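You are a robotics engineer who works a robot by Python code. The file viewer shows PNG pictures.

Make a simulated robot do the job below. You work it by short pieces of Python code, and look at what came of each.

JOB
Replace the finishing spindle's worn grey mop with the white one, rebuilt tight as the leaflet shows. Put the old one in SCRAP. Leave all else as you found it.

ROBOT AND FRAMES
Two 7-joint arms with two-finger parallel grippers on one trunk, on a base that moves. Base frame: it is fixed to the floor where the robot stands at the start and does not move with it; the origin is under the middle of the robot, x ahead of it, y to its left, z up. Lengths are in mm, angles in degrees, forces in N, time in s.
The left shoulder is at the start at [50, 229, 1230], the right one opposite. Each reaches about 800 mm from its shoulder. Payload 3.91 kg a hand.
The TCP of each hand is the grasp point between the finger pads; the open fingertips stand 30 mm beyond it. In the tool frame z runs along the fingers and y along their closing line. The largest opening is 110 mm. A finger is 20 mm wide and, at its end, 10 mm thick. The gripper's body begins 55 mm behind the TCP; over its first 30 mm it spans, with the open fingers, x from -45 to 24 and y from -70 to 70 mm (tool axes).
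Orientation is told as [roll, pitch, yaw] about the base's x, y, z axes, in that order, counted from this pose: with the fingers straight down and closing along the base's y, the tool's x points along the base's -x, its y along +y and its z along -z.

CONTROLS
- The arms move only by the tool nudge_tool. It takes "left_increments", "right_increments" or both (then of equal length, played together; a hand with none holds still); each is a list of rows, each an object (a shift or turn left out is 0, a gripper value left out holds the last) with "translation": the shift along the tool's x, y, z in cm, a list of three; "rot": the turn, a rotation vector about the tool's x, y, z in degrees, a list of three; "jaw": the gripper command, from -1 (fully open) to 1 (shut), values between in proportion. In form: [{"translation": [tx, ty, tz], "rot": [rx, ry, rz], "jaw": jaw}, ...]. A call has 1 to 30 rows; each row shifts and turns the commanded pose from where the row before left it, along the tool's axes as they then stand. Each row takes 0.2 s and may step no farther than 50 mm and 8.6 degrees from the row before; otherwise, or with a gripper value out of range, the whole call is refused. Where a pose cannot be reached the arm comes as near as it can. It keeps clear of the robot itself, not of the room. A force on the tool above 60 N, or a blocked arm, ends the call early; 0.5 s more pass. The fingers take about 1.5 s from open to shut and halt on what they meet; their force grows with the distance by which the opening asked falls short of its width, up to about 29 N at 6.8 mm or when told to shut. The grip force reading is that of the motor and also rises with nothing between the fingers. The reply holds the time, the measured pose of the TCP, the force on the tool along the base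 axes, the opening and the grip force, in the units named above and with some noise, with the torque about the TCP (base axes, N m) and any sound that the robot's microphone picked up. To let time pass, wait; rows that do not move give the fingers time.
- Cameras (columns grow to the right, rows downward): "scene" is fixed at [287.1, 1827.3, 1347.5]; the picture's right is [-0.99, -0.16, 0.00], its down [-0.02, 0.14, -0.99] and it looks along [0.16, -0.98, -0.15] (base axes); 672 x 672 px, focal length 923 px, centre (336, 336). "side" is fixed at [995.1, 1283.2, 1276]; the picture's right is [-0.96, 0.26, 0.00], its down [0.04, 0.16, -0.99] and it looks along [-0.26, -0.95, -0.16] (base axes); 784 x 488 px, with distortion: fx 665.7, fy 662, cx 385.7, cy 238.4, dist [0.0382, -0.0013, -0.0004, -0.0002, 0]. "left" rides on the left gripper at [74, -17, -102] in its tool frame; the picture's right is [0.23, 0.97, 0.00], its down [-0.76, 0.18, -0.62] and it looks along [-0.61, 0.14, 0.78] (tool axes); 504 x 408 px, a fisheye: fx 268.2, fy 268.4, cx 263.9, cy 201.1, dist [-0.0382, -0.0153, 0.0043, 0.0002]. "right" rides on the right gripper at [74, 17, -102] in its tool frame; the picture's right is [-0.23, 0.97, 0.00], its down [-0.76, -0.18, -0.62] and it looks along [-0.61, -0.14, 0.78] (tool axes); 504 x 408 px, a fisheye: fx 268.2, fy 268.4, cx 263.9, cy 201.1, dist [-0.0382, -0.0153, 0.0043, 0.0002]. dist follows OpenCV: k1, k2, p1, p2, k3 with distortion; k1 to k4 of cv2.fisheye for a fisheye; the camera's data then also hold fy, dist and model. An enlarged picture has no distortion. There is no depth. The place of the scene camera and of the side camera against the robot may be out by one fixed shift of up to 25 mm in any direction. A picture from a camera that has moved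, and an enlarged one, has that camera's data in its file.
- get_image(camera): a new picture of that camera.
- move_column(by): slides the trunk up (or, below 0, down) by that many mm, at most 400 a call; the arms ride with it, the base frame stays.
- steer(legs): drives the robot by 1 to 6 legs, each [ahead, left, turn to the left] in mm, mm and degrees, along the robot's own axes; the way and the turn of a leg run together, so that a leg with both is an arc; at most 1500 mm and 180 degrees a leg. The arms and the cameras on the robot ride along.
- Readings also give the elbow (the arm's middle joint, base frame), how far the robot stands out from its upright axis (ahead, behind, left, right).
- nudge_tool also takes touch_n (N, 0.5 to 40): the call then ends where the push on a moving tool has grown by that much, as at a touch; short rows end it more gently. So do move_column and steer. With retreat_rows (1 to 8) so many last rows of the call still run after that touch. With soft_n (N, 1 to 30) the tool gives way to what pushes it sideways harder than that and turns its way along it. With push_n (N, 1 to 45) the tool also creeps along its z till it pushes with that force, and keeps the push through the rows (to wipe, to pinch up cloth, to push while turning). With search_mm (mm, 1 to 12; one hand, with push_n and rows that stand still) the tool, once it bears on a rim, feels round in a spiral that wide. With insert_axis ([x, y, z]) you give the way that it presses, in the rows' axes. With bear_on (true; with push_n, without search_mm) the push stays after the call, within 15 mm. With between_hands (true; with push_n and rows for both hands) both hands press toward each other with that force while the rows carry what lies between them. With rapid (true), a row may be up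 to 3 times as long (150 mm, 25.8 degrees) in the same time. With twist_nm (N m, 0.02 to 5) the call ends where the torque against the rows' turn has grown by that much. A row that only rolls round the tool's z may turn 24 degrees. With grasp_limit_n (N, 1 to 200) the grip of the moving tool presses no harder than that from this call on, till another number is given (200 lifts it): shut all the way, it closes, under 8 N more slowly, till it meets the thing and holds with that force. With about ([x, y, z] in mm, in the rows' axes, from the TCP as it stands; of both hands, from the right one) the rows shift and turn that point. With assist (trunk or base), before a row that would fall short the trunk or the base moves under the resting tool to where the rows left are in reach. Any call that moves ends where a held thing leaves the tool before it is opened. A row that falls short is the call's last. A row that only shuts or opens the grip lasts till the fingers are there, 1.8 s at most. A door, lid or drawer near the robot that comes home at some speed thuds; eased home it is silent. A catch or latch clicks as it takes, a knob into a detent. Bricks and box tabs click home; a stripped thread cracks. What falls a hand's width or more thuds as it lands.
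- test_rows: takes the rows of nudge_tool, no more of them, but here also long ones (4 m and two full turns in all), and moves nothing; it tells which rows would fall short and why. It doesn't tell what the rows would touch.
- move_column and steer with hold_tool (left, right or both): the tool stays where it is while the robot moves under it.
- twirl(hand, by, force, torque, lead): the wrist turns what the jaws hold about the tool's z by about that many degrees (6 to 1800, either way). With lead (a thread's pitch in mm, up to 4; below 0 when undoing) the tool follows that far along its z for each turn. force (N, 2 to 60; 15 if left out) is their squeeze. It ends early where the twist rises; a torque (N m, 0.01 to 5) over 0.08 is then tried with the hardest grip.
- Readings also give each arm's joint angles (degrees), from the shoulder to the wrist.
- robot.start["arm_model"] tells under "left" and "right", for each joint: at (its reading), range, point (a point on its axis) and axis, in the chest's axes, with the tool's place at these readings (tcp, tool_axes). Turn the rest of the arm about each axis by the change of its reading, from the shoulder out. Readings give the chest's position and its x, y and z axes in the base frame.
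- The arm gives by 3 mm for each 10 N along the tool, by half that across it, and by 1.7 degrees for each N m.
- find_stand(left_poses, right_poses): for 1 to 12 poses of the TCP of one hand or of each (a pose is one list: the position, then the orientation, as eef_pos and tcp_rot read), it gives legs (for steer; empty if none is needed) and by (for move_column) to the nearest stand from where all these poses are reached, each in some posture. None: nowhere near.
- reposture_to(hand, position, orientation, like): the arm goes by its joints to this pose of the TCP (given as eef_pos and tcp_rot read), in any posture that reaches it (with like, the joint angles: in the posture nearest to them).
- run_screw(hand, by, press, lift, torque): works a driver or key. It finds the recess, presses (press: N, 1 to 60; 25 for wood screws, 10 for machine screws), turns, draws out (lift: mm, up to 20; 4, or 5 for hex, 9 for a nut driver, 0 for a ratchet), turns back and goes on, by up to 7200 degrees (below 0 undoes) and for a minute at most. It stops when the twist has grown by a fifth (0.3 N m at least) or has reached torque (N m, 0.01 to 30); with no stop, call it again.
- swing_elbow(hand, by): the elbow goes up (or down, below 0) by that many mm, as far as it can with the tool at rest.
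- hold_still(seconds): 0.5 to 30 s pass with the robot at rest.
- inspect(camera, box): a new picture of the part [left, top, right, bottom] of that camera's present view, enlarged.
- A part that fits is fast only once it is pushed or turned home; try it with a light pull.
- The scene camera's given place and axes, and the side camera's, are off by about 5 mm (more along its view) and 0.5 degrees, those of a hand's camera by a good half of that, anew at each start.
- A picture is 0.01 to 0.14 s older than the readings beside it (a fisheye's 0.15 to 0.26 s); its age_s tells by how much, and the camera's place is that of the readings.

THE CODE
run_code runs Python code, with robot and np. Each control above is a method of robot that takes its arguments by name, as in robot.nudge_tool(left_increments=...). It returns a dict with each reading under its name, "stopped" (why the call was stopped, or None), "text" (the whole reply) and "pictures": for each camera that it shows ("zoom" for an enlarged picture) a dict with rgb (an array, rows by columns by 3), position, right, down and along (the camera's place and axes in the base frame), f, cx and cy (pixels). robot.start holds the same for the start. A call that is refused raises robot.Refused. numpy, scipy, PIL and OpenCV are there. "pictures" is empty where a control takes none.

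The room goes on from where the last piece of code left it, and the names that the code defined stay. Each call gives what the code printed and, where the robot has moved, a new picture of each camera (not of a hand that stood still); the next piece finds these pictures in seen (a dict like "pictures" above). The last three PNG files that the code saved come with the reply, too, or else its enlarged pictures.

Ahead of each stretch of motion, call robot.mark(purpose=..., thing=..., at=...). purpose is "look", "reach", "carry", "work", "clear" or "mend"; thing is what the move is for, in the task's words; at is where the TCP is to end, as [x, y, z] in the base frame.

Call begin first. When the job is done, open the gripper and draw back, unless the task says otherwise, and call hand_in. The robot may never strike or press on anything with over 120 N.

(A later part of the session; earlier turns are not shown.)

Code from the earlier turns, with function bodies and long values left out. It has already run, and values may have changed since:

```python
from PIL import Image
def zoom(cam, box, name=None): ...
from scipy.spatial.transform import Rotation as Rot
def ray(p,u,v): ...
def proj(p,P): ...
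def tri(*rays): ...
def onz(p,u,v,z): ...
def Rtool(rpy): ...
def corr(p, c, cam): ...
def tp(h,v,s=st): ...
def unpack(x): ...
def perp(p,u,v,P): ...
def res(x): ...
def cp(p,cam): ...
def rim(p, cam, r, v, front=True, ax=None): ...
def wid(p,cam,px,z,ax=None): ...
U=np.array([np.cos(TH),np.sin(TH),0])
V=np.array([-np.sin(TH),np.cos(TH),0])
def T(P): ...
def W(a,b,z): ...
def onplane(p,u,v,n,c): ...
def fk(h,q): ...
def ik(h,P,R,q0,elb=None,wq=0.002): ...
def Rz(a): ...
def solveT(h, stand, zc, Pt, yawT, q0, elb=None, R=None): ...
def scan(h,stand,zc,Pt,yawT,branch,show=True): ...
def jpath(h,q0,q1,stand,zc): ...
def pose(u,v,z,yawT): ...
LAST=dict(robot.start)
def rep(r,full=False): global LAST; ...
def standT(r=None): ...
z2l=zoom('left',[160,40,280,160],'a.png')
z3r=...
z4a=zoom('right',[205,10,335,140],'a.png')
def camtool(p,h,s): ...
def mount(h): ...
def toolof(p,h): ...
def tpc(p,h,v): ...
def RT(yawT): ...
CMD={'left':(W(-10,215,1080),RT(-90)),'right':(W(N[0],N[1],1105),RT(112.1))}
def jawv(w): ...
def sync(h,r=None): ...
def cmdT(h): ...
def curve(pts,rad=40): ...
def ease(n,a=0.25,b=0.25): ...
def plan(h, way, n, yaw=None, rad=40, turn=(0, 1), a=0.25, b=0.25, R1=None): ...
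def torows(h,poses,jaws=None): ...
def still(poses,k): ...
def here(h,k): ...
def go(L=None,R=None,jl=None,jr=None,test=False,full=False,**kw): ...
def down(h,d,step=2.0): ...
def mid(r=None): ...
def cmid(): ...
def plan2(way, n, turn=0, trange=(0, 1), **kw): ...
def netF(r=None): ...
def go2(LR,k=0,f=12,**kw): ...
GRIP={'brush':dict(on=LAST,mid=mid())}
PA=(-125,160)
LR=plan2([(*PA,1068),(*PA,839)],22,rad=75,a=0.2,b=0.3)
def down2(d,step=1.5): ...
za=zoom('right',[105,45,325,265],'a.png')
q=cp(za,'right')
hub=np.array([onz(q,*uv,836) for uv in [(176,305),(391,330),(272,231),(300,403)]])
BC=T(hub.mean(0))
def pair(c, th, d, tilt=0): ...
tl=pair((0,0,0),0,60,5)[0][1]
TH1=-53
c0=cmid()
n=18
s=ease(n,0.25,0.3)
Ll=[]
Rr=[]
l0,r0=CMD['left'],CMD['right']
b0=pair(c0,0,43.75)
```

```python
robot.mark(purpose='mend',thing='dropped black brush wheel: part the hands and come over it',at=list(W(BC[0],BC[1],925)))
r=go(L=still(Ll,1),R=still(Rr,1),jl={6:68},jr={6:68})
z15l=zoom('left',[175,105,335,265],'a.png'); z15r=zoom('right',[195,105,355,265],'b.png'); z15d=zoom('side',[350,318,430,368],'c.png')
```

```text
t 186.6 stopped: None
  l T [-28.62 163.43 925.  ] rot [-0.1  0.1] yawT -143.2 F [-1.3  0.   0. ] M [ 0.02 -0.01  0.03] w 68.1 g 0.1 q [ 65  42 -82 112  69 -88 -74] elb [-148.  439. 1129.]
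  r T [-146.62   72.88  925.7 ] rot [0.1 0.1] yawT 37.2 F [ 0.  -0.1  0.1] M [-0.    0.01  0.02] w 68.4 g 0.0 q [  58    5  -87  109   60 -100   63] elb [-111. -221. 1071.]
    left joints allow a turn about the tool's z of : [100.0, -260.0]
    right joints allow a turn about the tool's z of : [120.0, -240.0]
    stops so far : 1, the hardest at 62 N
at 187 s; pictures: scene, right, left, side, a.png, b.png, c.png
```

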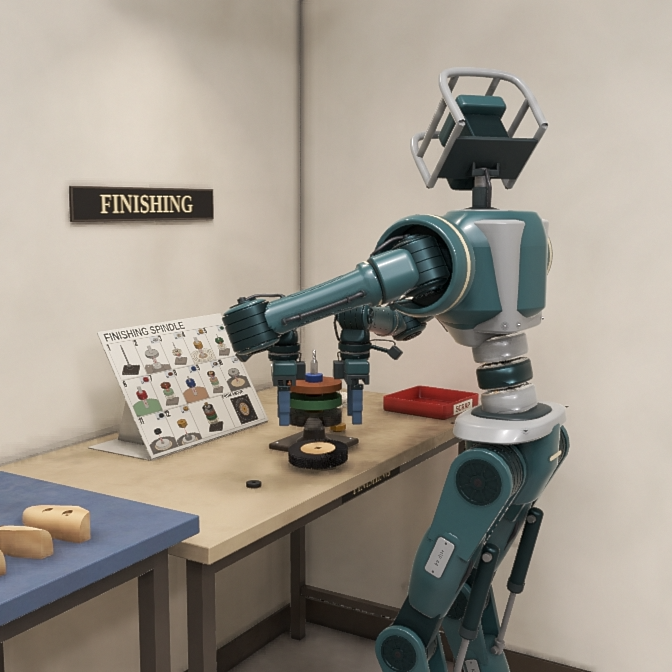

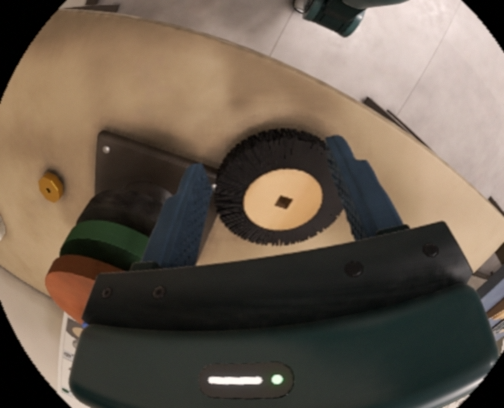

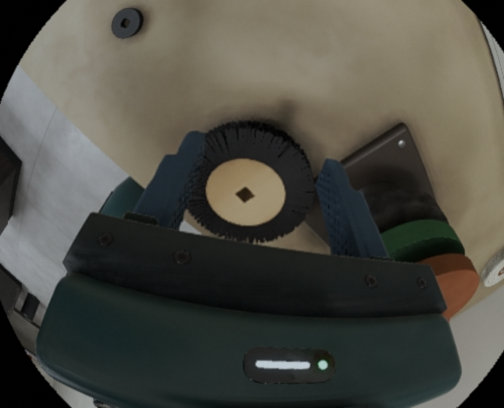

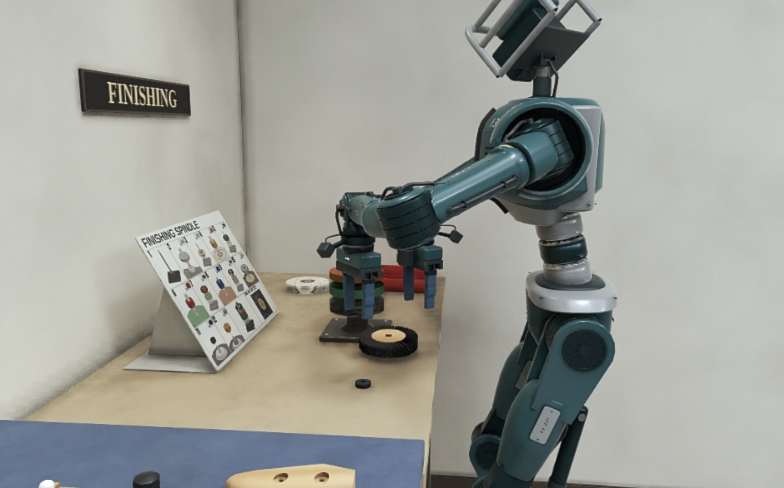

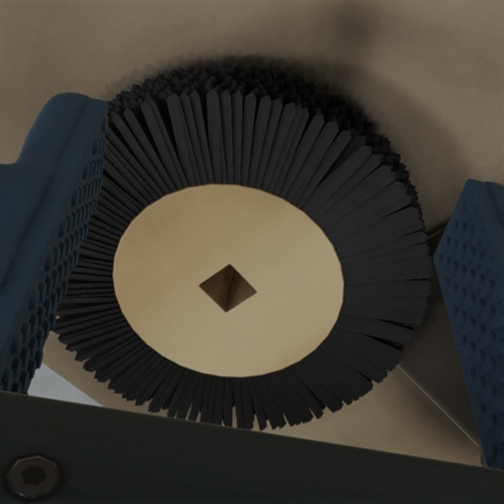

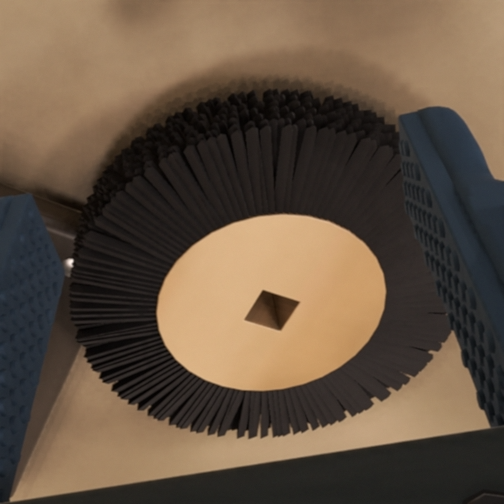

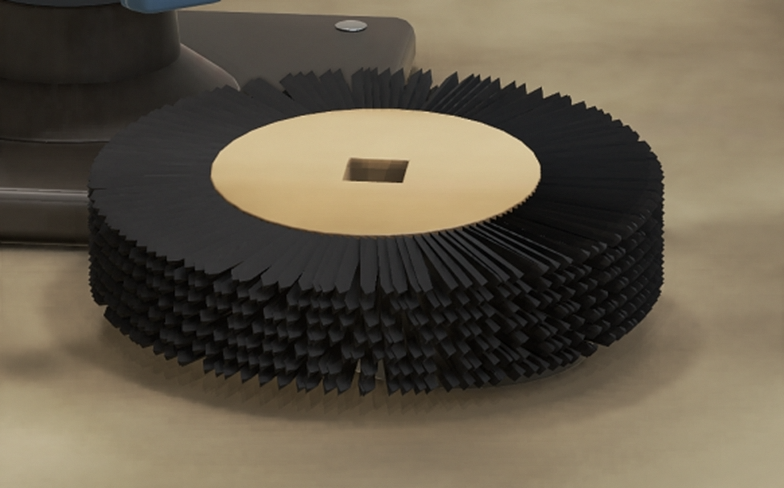

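```python
from scipy.ndimage import map_coordinates
def sq(cs):
    cs=np.array(cs); m=cs.mean(0); d=cs-m
    a=np.arctan2(d[:,1],d[:,0]); yaw=np.degrees(np.angle(np.mean(np.exp(4j*(a-np.pi/4)))))/4
    return m,round(yaw,2),round(np.mean(np.linalg.norm(d[:,:2],axis=1))*2**.5,2)
ql,qr,qd=cp(z15l,'left'),cp(z15r,'right'),cp(z15d,'side')
cl=[(229.5,264),(257,292),(227,312),(199,285)]; cr=[(263,289.5),(300,302),(282,331),(244,318)]; cd=[(350,158),(410,161),(404,183),(342,181)]
Pc,e=tri(ray(ql,*np.mean(cl,0)),ray(qr,*np.mean(cr,0)),ray(qd,*np.mean(cd,0))); print(T(Pc),e)
for q,c in((ql,cl),(qr,cr),(qd,cd)): print(sq([T(onz(q,*uv,Pc[2])) for uv in c]))
BC=T(Pc)
def unwrap(p,cam,c,z,r0=38,r1=68):
    q=cp(p,cam); an=np.radians(np.arange(0,360,0.25)); rr=np.arange(r1,r0,-0.25)
    A,Rr_=np.meshgrid(an,rr); P=np.array([W(0,0,0)]*A.size)+np.outer(c[0]+(Rr_*np.cos(A)).ravel(),U)+np.outer(c[1]+(Rr_*np.sin(A)).ravel(),V); P[:,2]=z
    uv=proj(q,P); im=np.stack([map_coordinates(p['rgb'][:,:,k].astype(float),[uv[:,1]-.5,uv[:,0]-.5],order=1).reshape(A.shape) for k in range(3)],-1)
    return np.clip((im/255)**0.55*300-40,0,255).astype(np.uint8)
rows=[unwrap(z2l,'left',(0,0),990),unwrap(z4a,'right',(0,0),990),unwrap(z3r,'right',(0,0),990),unwrap(z15l,'left',BC,BC[2]-1),unwrap(z15r,'right',BC,BC[2]-1)]
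Image.fromarray(np.vstack(rows)).save('a.png')
```

```text
[-86.88 121.57 835.97] [0.5, 0.3, 0.5]
(array([-87.39, 120.98, 835.97]), np.float64(-1.63), np.float64(13.09))
(array([-86.51, 121.84, 835.97]), np.float64(0.44), np.float64(12.85))
(array([-86.95, 123.19, 835.97]), np.float64(-0.02), np.float64(14.6))
at 187 s; pictures: a.png
```

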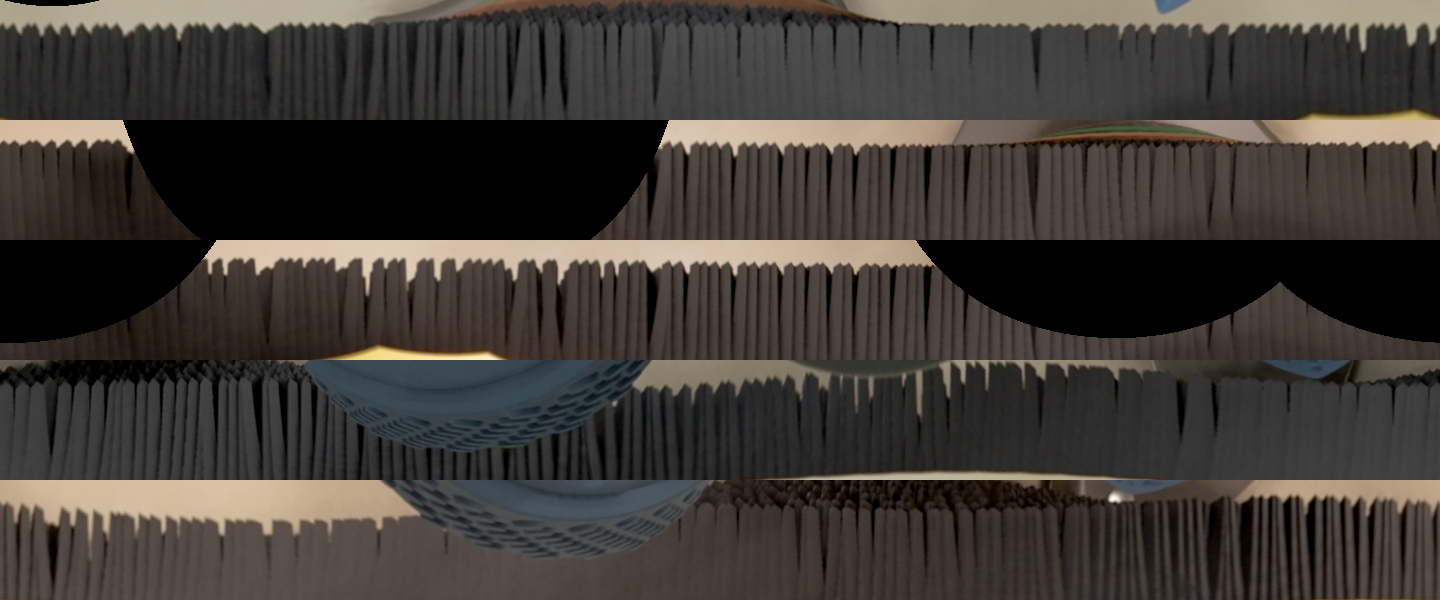

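```python
def planp(c,th,d,n,tilt=1.0,via=None,**kw):
    pl_,pr_=pair(c,th,d,tilt); o=[]
    for i,(h,p_) in enumerate((('left',pl_),('right',pr_))):
        way=[T(pair(vc,th,vd)[i][0]) for vc,vd in (via or [])]+[T(p_[0])]
        o.append(plan(h,way,n,R1=p_[1],**kw))
    return o
sync('left'); sync('right')
robot.mark(purpose='mend',thing='dropped black brush wheel: regrip between both hands',at=list(W(BC[0],BC[1],844)))
c=(BC[0],BC[1],844)
Ll,Rr=planp(c,TH1,63.5,10,via=[((BC[0],BC[1],850),70)],rad=8,b=0.45)
r=go(L=Ll,R=Rr); print(mid())
if not r['stopped']:
    r=go2((here('left',7),here('right',7)),f=26)
z16l=zoom('left',[170,110,350,290],'a.png'); z16r=zoom('right',[180,110,360,290],'b.png'); z16s=zoom('scene',[268,400,368,490],'c.png')
```

```text
t 188.9 stopped: None
  l T [-35.23 158.7  843.3 ] rot [-0.1 -1. ] yawT -142.7 F [0.4 0.4 0.8] M [ 0.07  0.01 -0.07] w 68.2 g 0.1 q [ 58  39 -88 105  62 -79 -75] elb [-156.  423. 1101.]
  r T [-139.62   83.28  842.3 ] rot [ 0.  -1.3] yawT 36.8 F [-1.2 -0.5 -0.1] M [-0.02 -0.01 -0.02] w 68.3 g 0.3 q [ 52   4 -93  99  51 -90  58] elb [-132. -219. 1044.]
    left joints allow a turn about the tool's z of : [100.0, -300.0]
    right joints allow a turn about the tool's z of : [140.0, -240.0]
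    stops so far : 1, the hardest at 62 N
(array([-87.42, 120.99, 842.8 ]), np.float64(64.4), np.float64(-54.16), np.float64(1.0))
t 190.5 stopped: None
  l T [-36.33 159.55 845.3 ] rot [-0.1  1.1] yawT -142.1 F [18.4 17.1  1.5] M [ 0.33 -0.38  0.03] w 68.8 g 1.7 q [ 58  40 -88 106  59 -80 -72] elb [-156.  423. 1101.]
  r T [-134.73   85.59  841.9 ] rot [-0.4  0.5] yawT 36.3 F [-19.8 -19.    3.2] M [-0.43  0.29 -0.41] w 68.8 g 2.3 q [ 52   3 -93  96  52 -90  57] elb [-128. -211. 1044.]
    left_mean force : [18.32, 7.05, 2.07]
    right_mean force : [-19.41, -7.83, 2.67]
    left joints allow a turn about the tool's z of : [110.0, -150.0]
    right joints allow a turn about the tool's z of : [140.0, -170.0]
    stops so far : 1, the hardest at 62 N
  mid (array([-85.53, 122.57, 843.6 ]), np.float64(61.57), np.float64(-53.07), np.float64(3.4)) F (array([14.3, 13.4,  2.1]), array([-15. , -14.6,   2.7]), array([-0.7, -1.1,  4.7]))
at 191 s; pictures: scene, right, left, side, a.png, b.png, c.png
```

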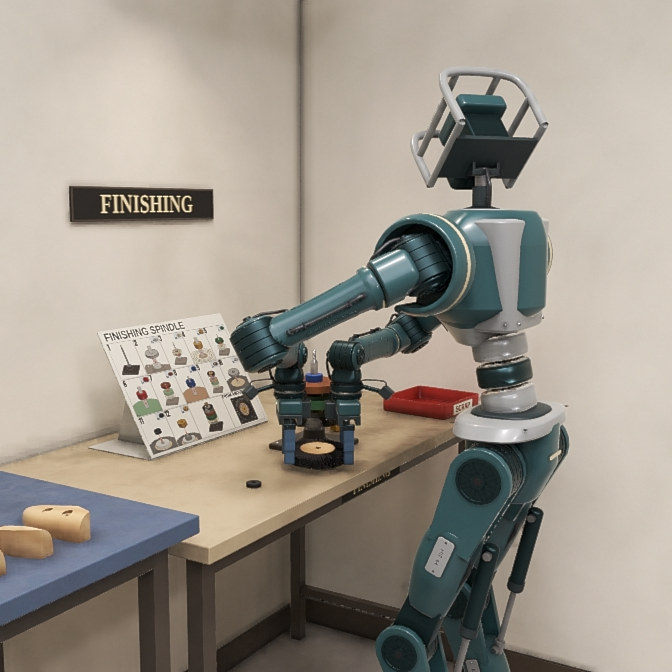

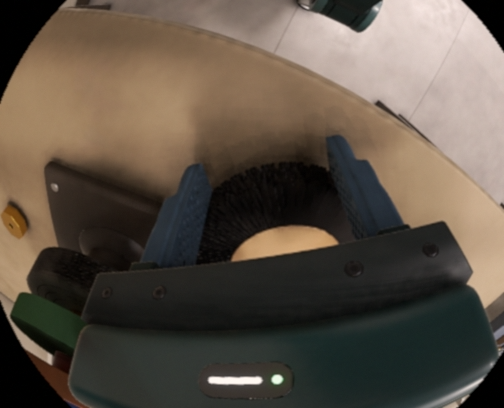

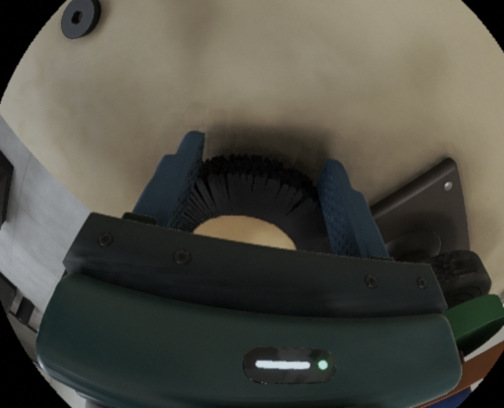

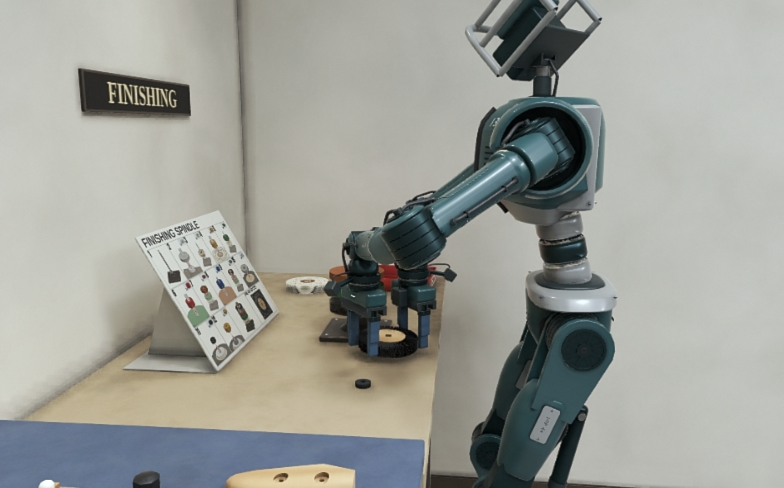

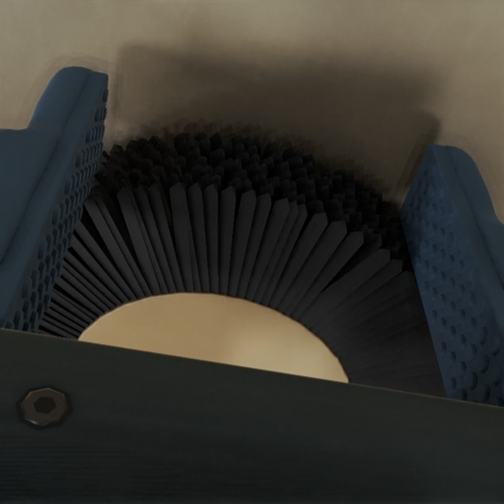

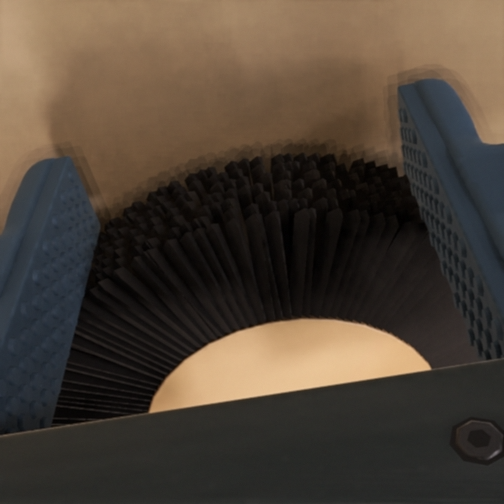

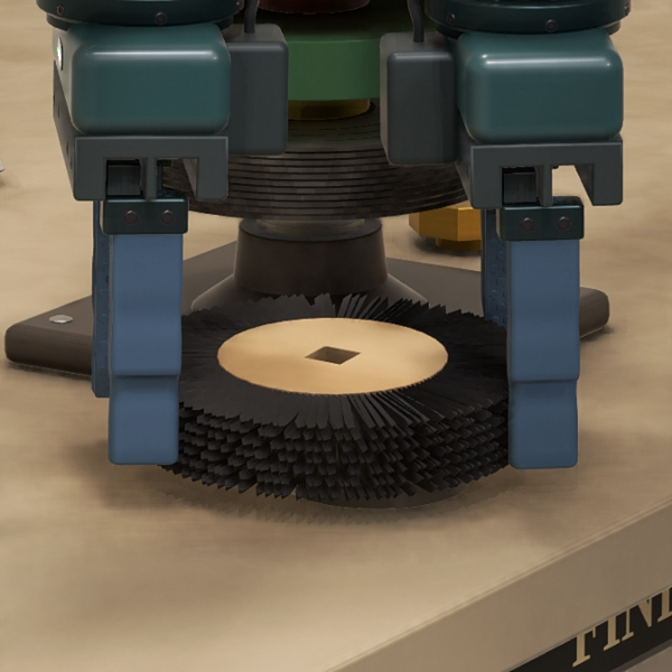

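```python
c=cmid()
LR=plan2([(c[0],c[1],c[2]+20)],5)
LR=(here('left',2)+LR[0],here('right',2)+LR[1])
r=go2(LR,k=2,f=26,jl={0:0},jr={0:0},grasp_limit_n=10)
z17s=zoom('scene',[268,400,368,490],'c.png'); z17d=zoom('side',[340,300,440,370],'a.png')
```

```text
t 197.3 stopped: None
  l T [-36.4  158.66 863.3 ] rot [-0.1  1.1] yawT -142.1 F [19.3 16.5 -0.8] M [ 0.41 -0.37  0.13] w 68.2 g 8.1 q [ 59  40 -87 108  61 -82 -72] elb [-156.  428. 1105.]
  r T [-135.19   84.87  860.8 ] rot [-0.5  0.5] yawT 36.4 F [-18.9 -17.3   0.2] M [-0.35  0.29 -0.39] w 68.7 g 8.9 q [ 54   3 -91  99  54 -93  58] elb [-127. -213. 1051.]
    left_mean force : [23.93, 8.26, -0.35]
    right_mean force : [-23.83, -8.51, -0.42]
    left joints allow a turn about the tool's z of : [100.0, -150.0]
    right joints allow a turn about the tool's z of : [140.0, -170.0]
    stops so far : 1, the hardest at 62 N
  mid (array([-85.79, 121.76, 862.05]), np.float64(61.67), np.float64(-53.24), np.float64(2.5)) F (array([19.1, 16.7, -0.4]), array([-18.9, -16.9,  -0.4]), array([ 0.2, -0.2, -0.8]))
at 199 s; pictures: scene, right, left, side, c.png, a.png
```

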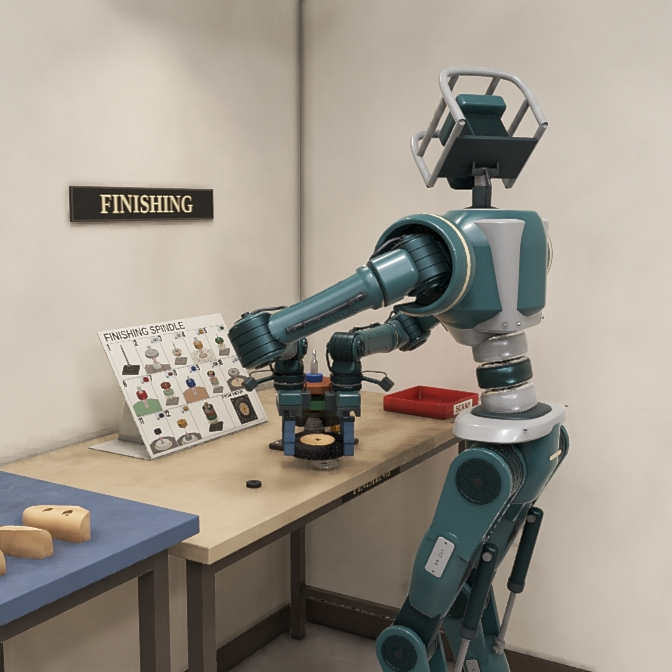

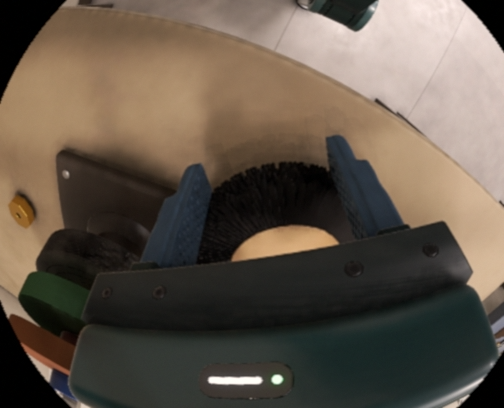

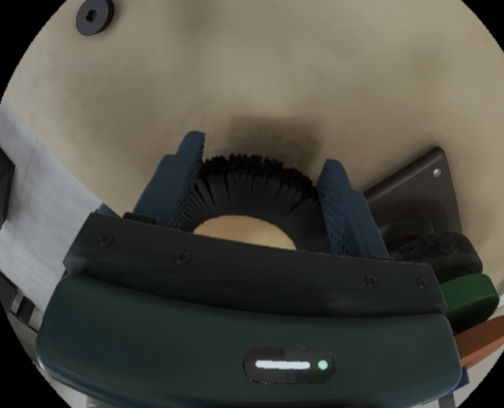

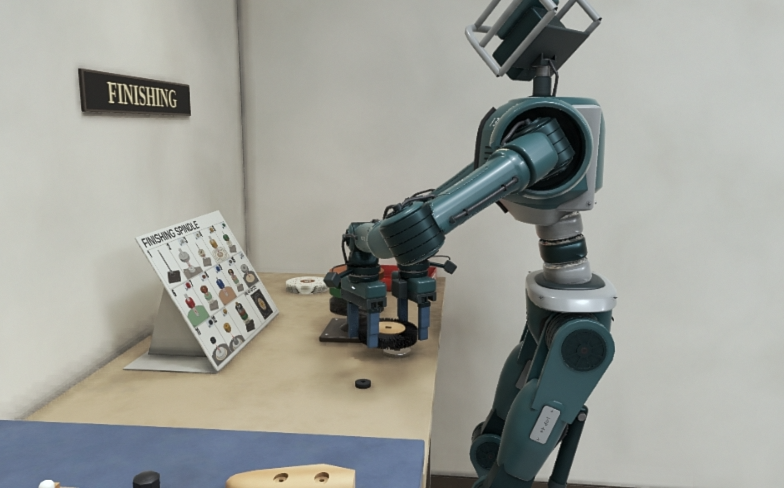

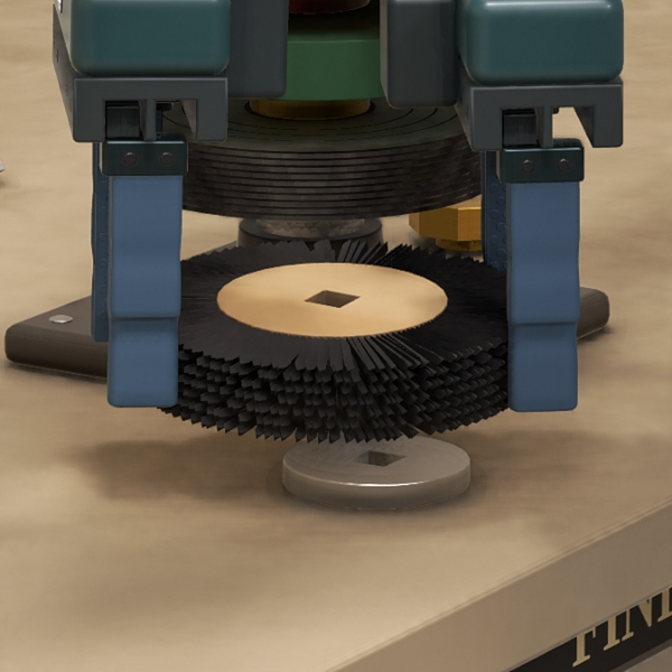

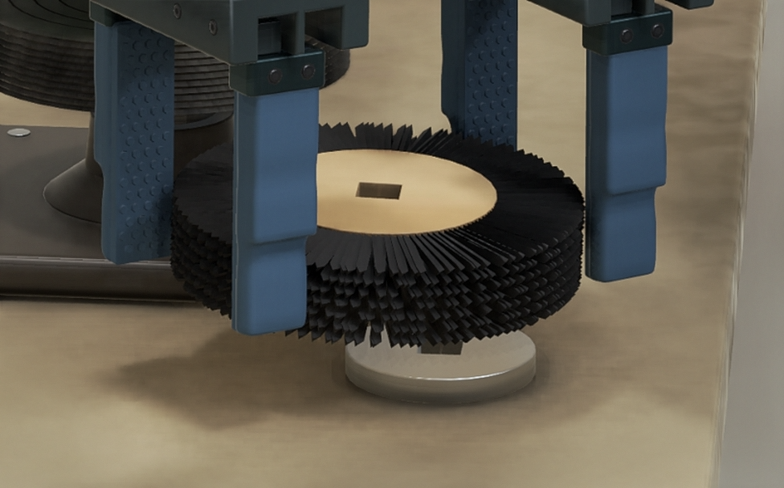

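```python
robot.mark(purpose='carry',thing='black brush wheel to a free place on the table',at=list(W(15,200,834)))
c=cmid(); m=mid()[0]; off=c-m; print(off)
LR=plan2([np.array([15,200,m[2]])+off,np.array([15,200,843])+off],14,rad=18,a=0.3,b=0.35)
r=go2(LR,f=26)
z17s=zoom('scene',[210,400,310,490],'c.png'); z17d=zoom('side',[280,300,380,370],'a.png')
```

```text
[-1.09 -0.19  1.95]
t 203.0 stopped: None
  l T [ 64.39 238.44 845.8 ] rot [0.1 0.5] yawT -142.5 F [18.9 13.5 -0.4] M [ 0.27 -0.19 -0.03] w 60.0 g 8.3 q [ 61  41 -83  84  68 -76 -97] elb [-154.  431. 1117.]
  r T [-36.01 162.48 841.9 ] rot [0.  0.2] yawT 36.8 F [-18.2 -15.7   0. ] M [-0.21  0.07 -0.05] w 60.1 g 7.7 q [ 57 -14 -87  61  56 -84  38] elb [-128. -120. 1077.]
    left joints allow a turn about the tool's z of : [70.0, -310.0]
    right joints allow a turn about the tool's z of : [140.0, -210.0]
    stops so far : 1, the hardest at 62 N
  mid (array([ 14.19, 200.46, 843.85]), np.float64(62.98), np.float64(-52.89), np.float64(3.9)) F (array([18.9, 13.5, -0.4]), array([-18.2, -15.7,   0. ]), array([ 0.7, -2.2, -0.4]))
at 204 s; pictures: scene, right, left, side, c.png, a.png
```

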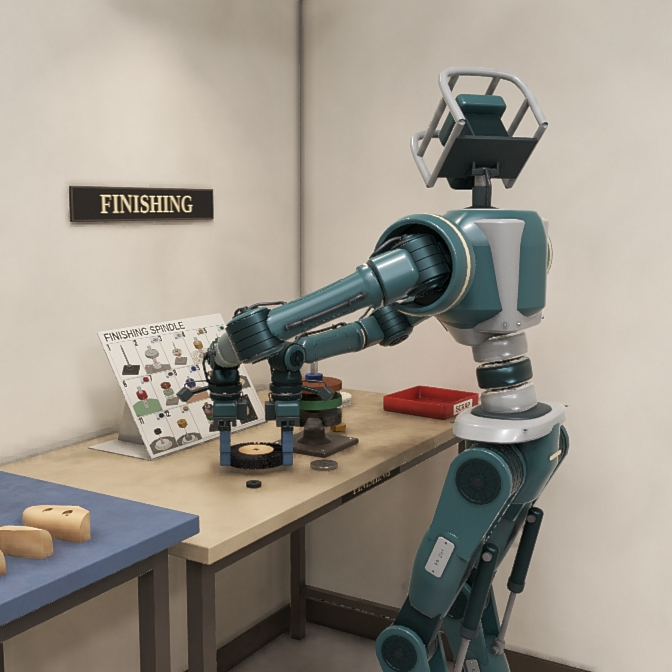

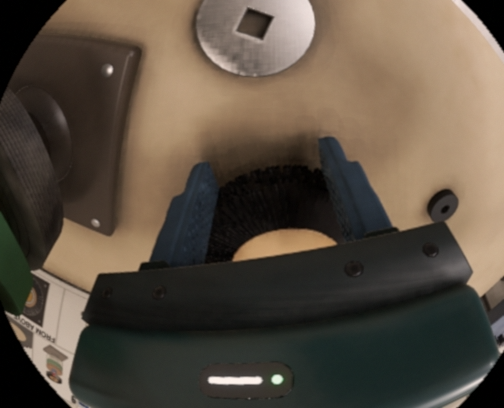

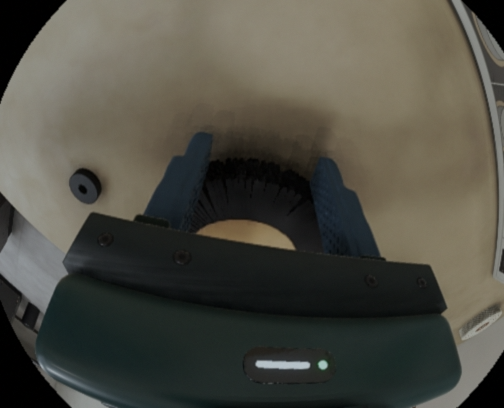

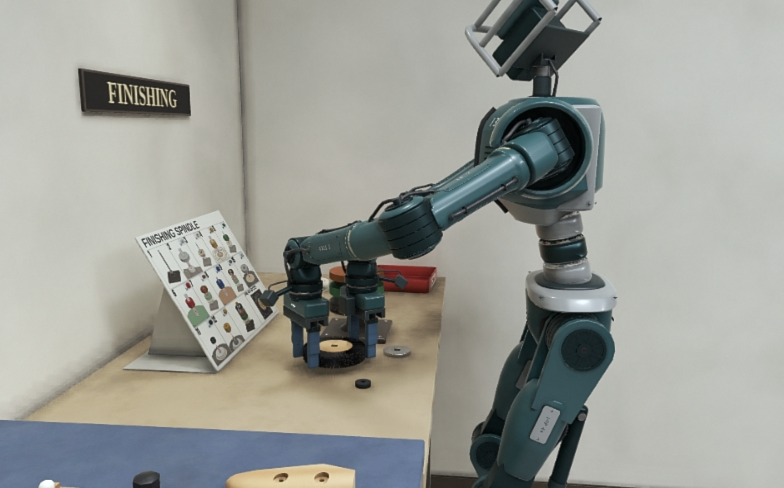

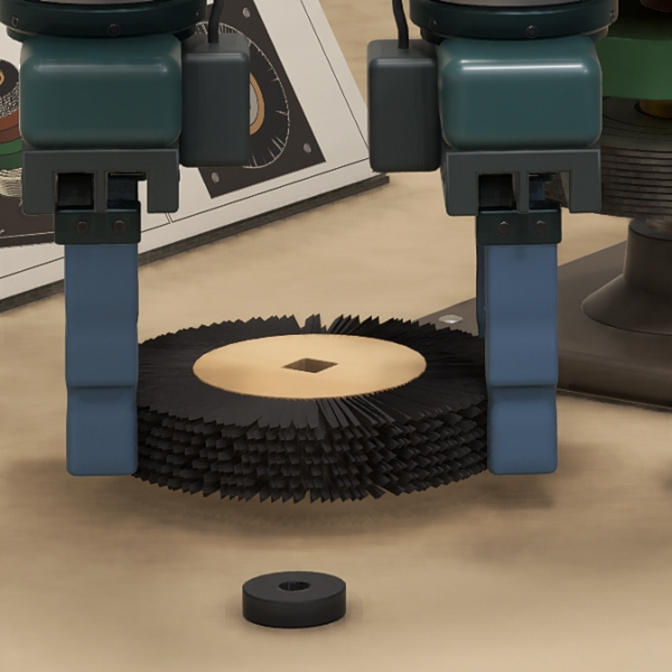

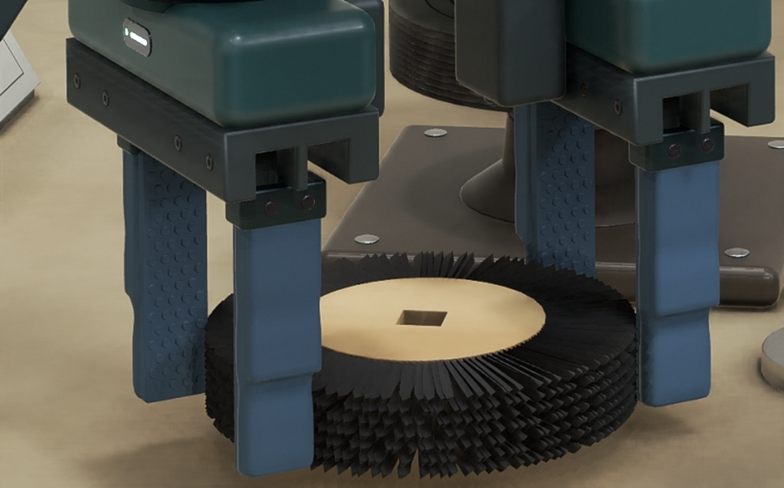

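```python
r=go2(down2(10.5,1.5),f=26,touch_n=4)
z18s=zoom('scene',[210,400,310,490],'c.png'); z18r=zoom('right',[190,0,320,100],'a.png')
```

```text
t 208.2 stopped: None
  l T [ 64.94 240.28 834.8 ] rot [0.2 0.6] yawT -142.4 F [20.9 15.4 -1.8] M [ 0.29 -0.37  0.03] w 60.0 g 8.1 q [ 60  40 -83  83  68 -74 -97] elb [-152.  426. 1114.]
  r T [-35.75 162.91 832.1 ] rot [-0.1  0.1] yawT 36.8 F [-21.6 -15.8  -0.1] M [-0.1   0.15 -0.02] w 60.1 g 8.2 q [ 56 -14 -87  59  56 -83  38] elb [-134. -118. 1070.]
    left joints allow a turn about the tool's z of : [70.0, -310.0]
    right joints allow a turn about the tool's z of : [140.0, -210.0]
    stops so far : 1, the hardest at 62 N
  mid (array([ 14.6 , 201.6 , 833.45]), np.float64(63.5), np.float64(-52.46), np.float64(2.7)) F (array([20.9, 15.4, -1.8]), array([-21.6, -15.8,  -0.1]), array([-0.7, -0.4, -1.9]))
at 210 s; pictures: scene, right, left, side, c.png, a.png
```

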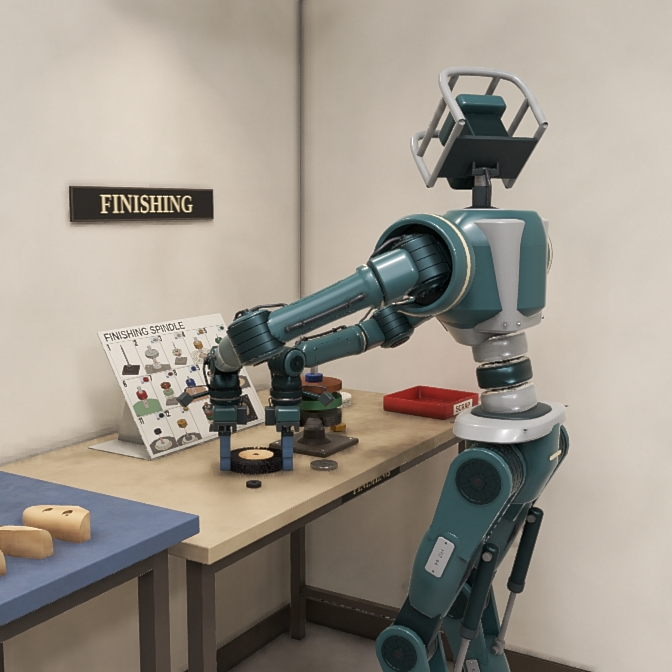

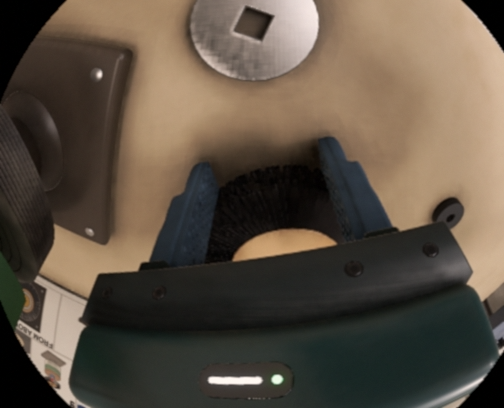

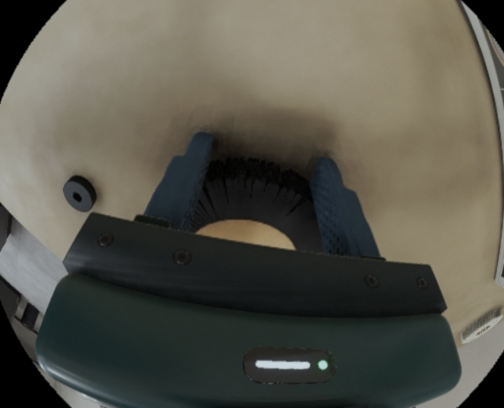

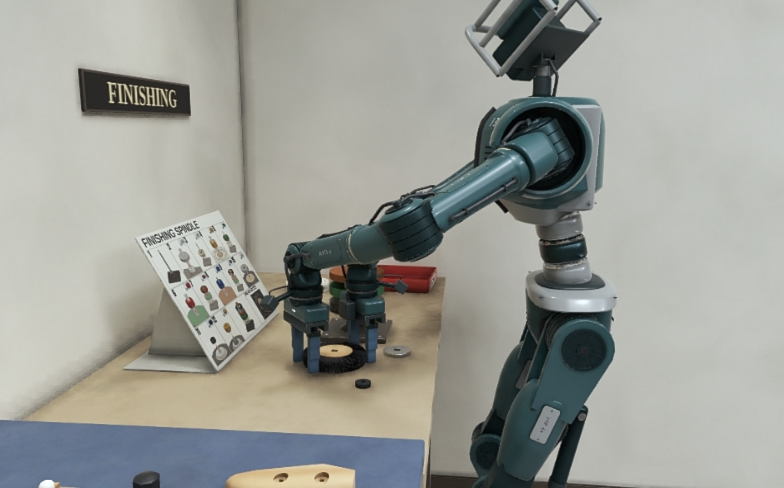

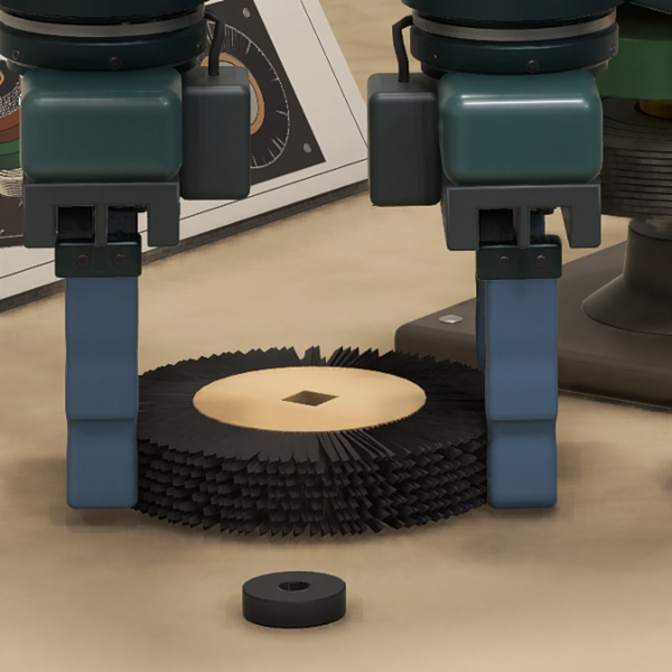

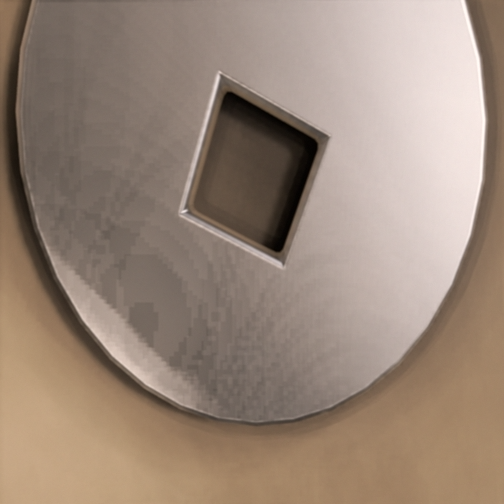

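```python
FLG=dict(pic=z18r)
q=cp(z18r,'right'); print('flange',sq([T(onz(q,*uv,808)) for uv in [(220,71),(331,136),(285,268),(178,214)]]))
GRIP['brush']['set']=mid()
def pairpath(keys,n,rad=40,a=0.25,b=0.3,tilt=1.0):
    # keys: list of (centre, th, d); starts from the commanded pair; offsets of the start fade out
    l0,r0=CMD['left'],CMD['right']; a_,b_=T(l0[0]),T(r0[0]); d_=a_-b_
    k0=np.r_[(a_+b_)/2,np.degrees(np.arctan2(-d_[0],d_[1])),np.linalg.norm(d_[:2])/2]
    K=[k0]+[np.r_[c,th,d] for c,th,d in keys]
    out,L=curve(K,rad); s=ease(n,a,b)
    X=np.array([np.interp(s*L[-1],L,out[:,k]) for k in range(5)]).T
    b0=pair(k0[:3],k0[3],k0[4],tilt); o=[[],[]]
    for x,si in zip(X,s):
        pp=pair(x[:3],x[3],x[4],tilt); f=max(0,1-si/0.7)
        for i,a0 in enumerate((l0,r0)):
            dR=Rot.from_matrix(b0[i][1].T@a0[1]).as_rotvec()
            o[i].append((pp[i][0]+(a0[0]-b0[i][0])*f,pp[i][1]@Rot.from_rotvec(dR*f).as_matrix()))
    return o
def release(dd=12,w=72,n=3,**kw):
    e=CMD['left'][0]-CMD['right'][0]; e[2]=0; e/=np.linalg.norm(e); s=ease(n,0.3,0.3)
    Ll=[(CMD['left'][0]+e*dd*x,CMD['left'][1]) for x in s]; Rr=[(CMD['right'][0]-e*dd*x,CMD['right'][1]) for x in s]
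    r=go(L=Ll,R=Rr,jl={0:w},jr={0:w},**kw); sync('left'); sync('right'); print(mid()); return r
robot.mark(purpose='clear',thing='black brush wheel',at=list(W(15,201,900)))
r=release(w=70)
z19s=zoom('scene',[210,400,310,490],'c.png')
m=mid()
A0=np.array([-0.3,0.3])
Ll,Rr=pairpath([((m[0][0],m[0][1],1000),m[2],72),((5,110,1066),-30,72),((A0[0],A0[1],1066),0,72),((A0[0],A0[1],1000),0,71)],24,rad=[60,40,32])
for i in range(0,24,2): print(T(Ll[i][0]),T(Rr[i][0]))
go(L=Ll,R=Rr,test=True)
```

```text
flange (array([-104.95,  126.93,  808.  ]), np.float64(0.68), np.float64(14.5))
t 211.7 stopped: None
  l T [ 65.56 236.64 834.  ] rot [ 0.  -1.1] yawT -142.9 F [ 0.3 -0.1  0.3] M [ 0.   -0.01  0.  ] w 70.0 g 0.0 q [ 60  40 -83  81  70 -75 -99] elb [-150.  422. 1112.]
  r T [-37.95 161.16 833.9 ] rot [ 0.2 -1.3] yawT 36.7 F [-0.1  0.3 -0.5] M [ 0.01  0.01 -0.03] w 70.1 g 0.0 q [ 56 -13 -87  62  55 -83  39] elb [-130. -122. 1069.]
    left joints allow a turn about the tool's z of : [70.0, -320.0]
    right joints allow a turn about the tool's z of : [150.0, -210.0]
    stops so far : 1, the hardest at 62 N
(array([ 13.8 , 198.9 , 833.95]), np.float64(64.05), np.float64(-53.9), np.float64(0.1))
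[ 65.67 236.73 836.96] [-38.06 161.07 836.86]
[ 66.54 237.36 859.44] [-38.93 160.44 859.35]
[ 68.05 238.46 898.39] [-40.44 159.34 898.31]
[ 69.76 239.66 943.55] [-42.18 157.95 943.48]
[ 68.64 234.41 987.74] [-42.75 146.   987.69]
[  61.1   215.98 1024.26] [ -40.23  113.8  1024.23]
[  48.5   188.22 1050.59] [ -34.52   70.56 1050.57]
[  33.33  153.92 1064.85] [ -25.28   22.39 1064.85]
[  16.89  114.86 1066.  ] [ -13.23  -25.96 1066.  ]
[   1.79   77.47 1055.06] [  -1.88  -66.16 1055.06]
[  -0.3    71.63 1021.55] [  -0.3   -71.03 1021.55]
[  -0.3    71.34 1002.47] [  -0.3   -70.74 1002.47]
test: every row is in reach
at 212 s; pictures: scene, right, left, side, c.png
```

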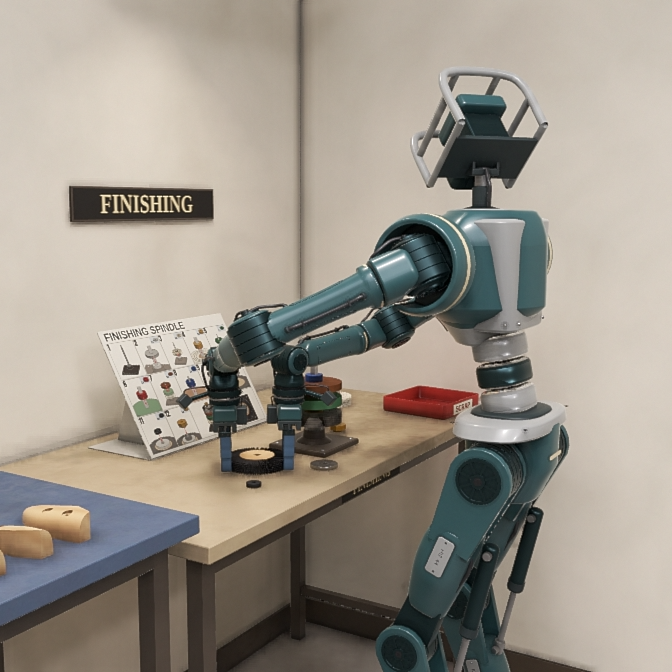

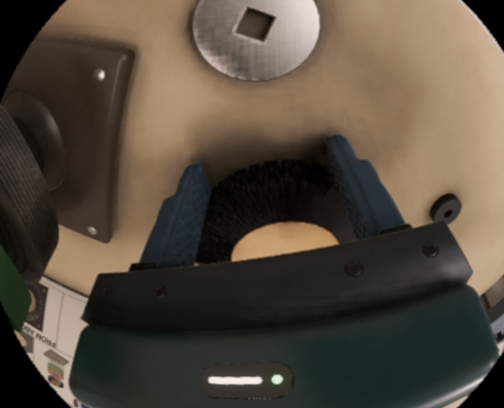

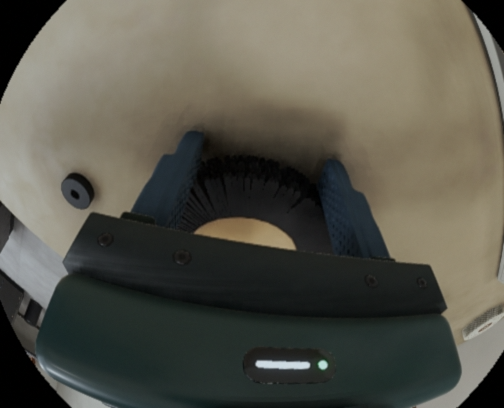

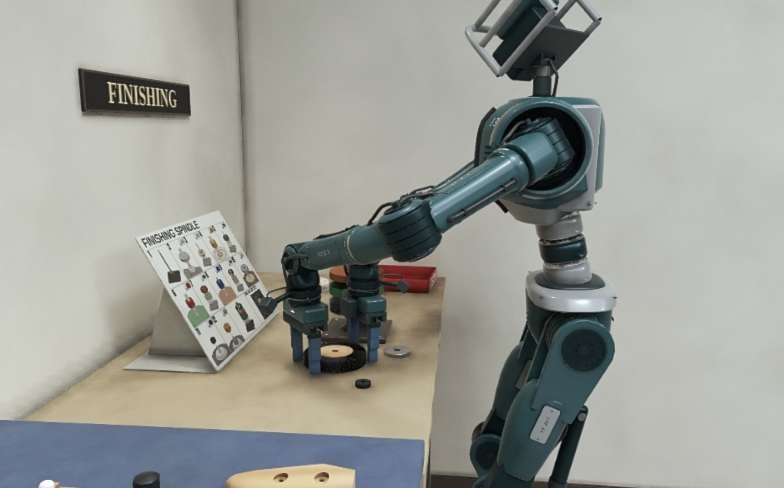

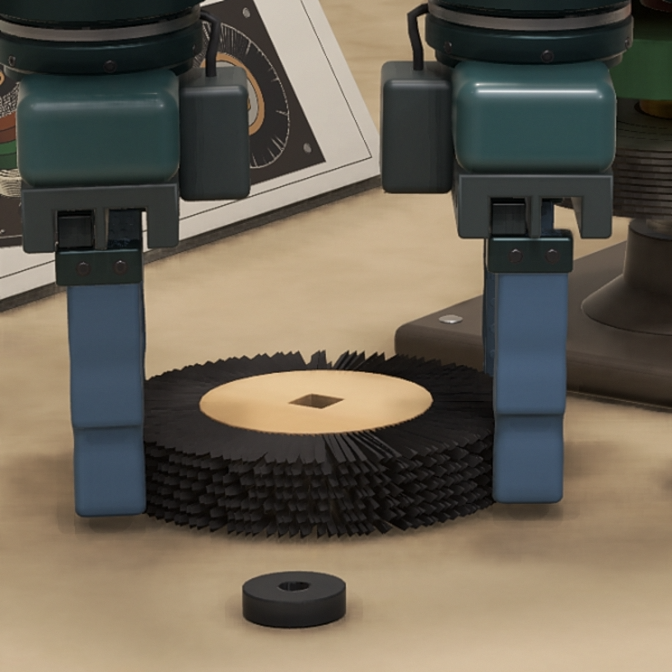

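```python
robot.mark(purpose='reach',thing='brown wheel (with the blue spacer), between both hands',at=list(W(A0[0],A0[1],966.5)))
Ll,Rr=pairpath([((m[0][0],m[0][1],1000),m[2],72),((5,110,1066),-30,72),((A0[0],A0[1],1066),0,72),((A0[0],A0[1],975),0,69),((A0[0],A0[1],966.5),0,65)],27,rad=[60,40,32,5])
r=go(L=still(Ll,1),R=still(Rr,1)); print(mid()); sync('left'); sync('right')
z20s=zoom('scene',[270,335,360,425],'a.png'); z20b=zoom('side',[295,325,375,380],'b.png')
```

```text
t 217.7 stopped: None
  l T [ -1.53  68.01 964.8 ] rot [ 0.  -0.8] yawT -89.8 F [ 0.4 -0.   0.1] M [0.03 0.03 0.04] w 70.0 g 0.0 q [ 73  25 -84 101  75 -91 -14] elb [ -94.  355. 1153.]
  r T [ -1.01 -64.85 966.6 ] rot [ 0. -1.] yawT 90.4 F [-0.4 -0.5 -0.3] M [ 0.01  0.02 -0.02] w 70.1 g 0.1 q [ 72  29 -82 103  75 -91 -18] elb [-112. -348. 1148.]
    left joints allow a turn about the tool's z of : [160.0, -200.0]
    right joints allow a turn about the tool's z of : [200.0, -150.0]
    stops so far : 1, the hardest at 62 N
(array([ -1.27,   1.58, 965.7 ]), np.float64(66.44), np.float64(0.23), np.float64(-1.8))
at 218 s; pictures: scene, right, left, side, a.png, b.png
```

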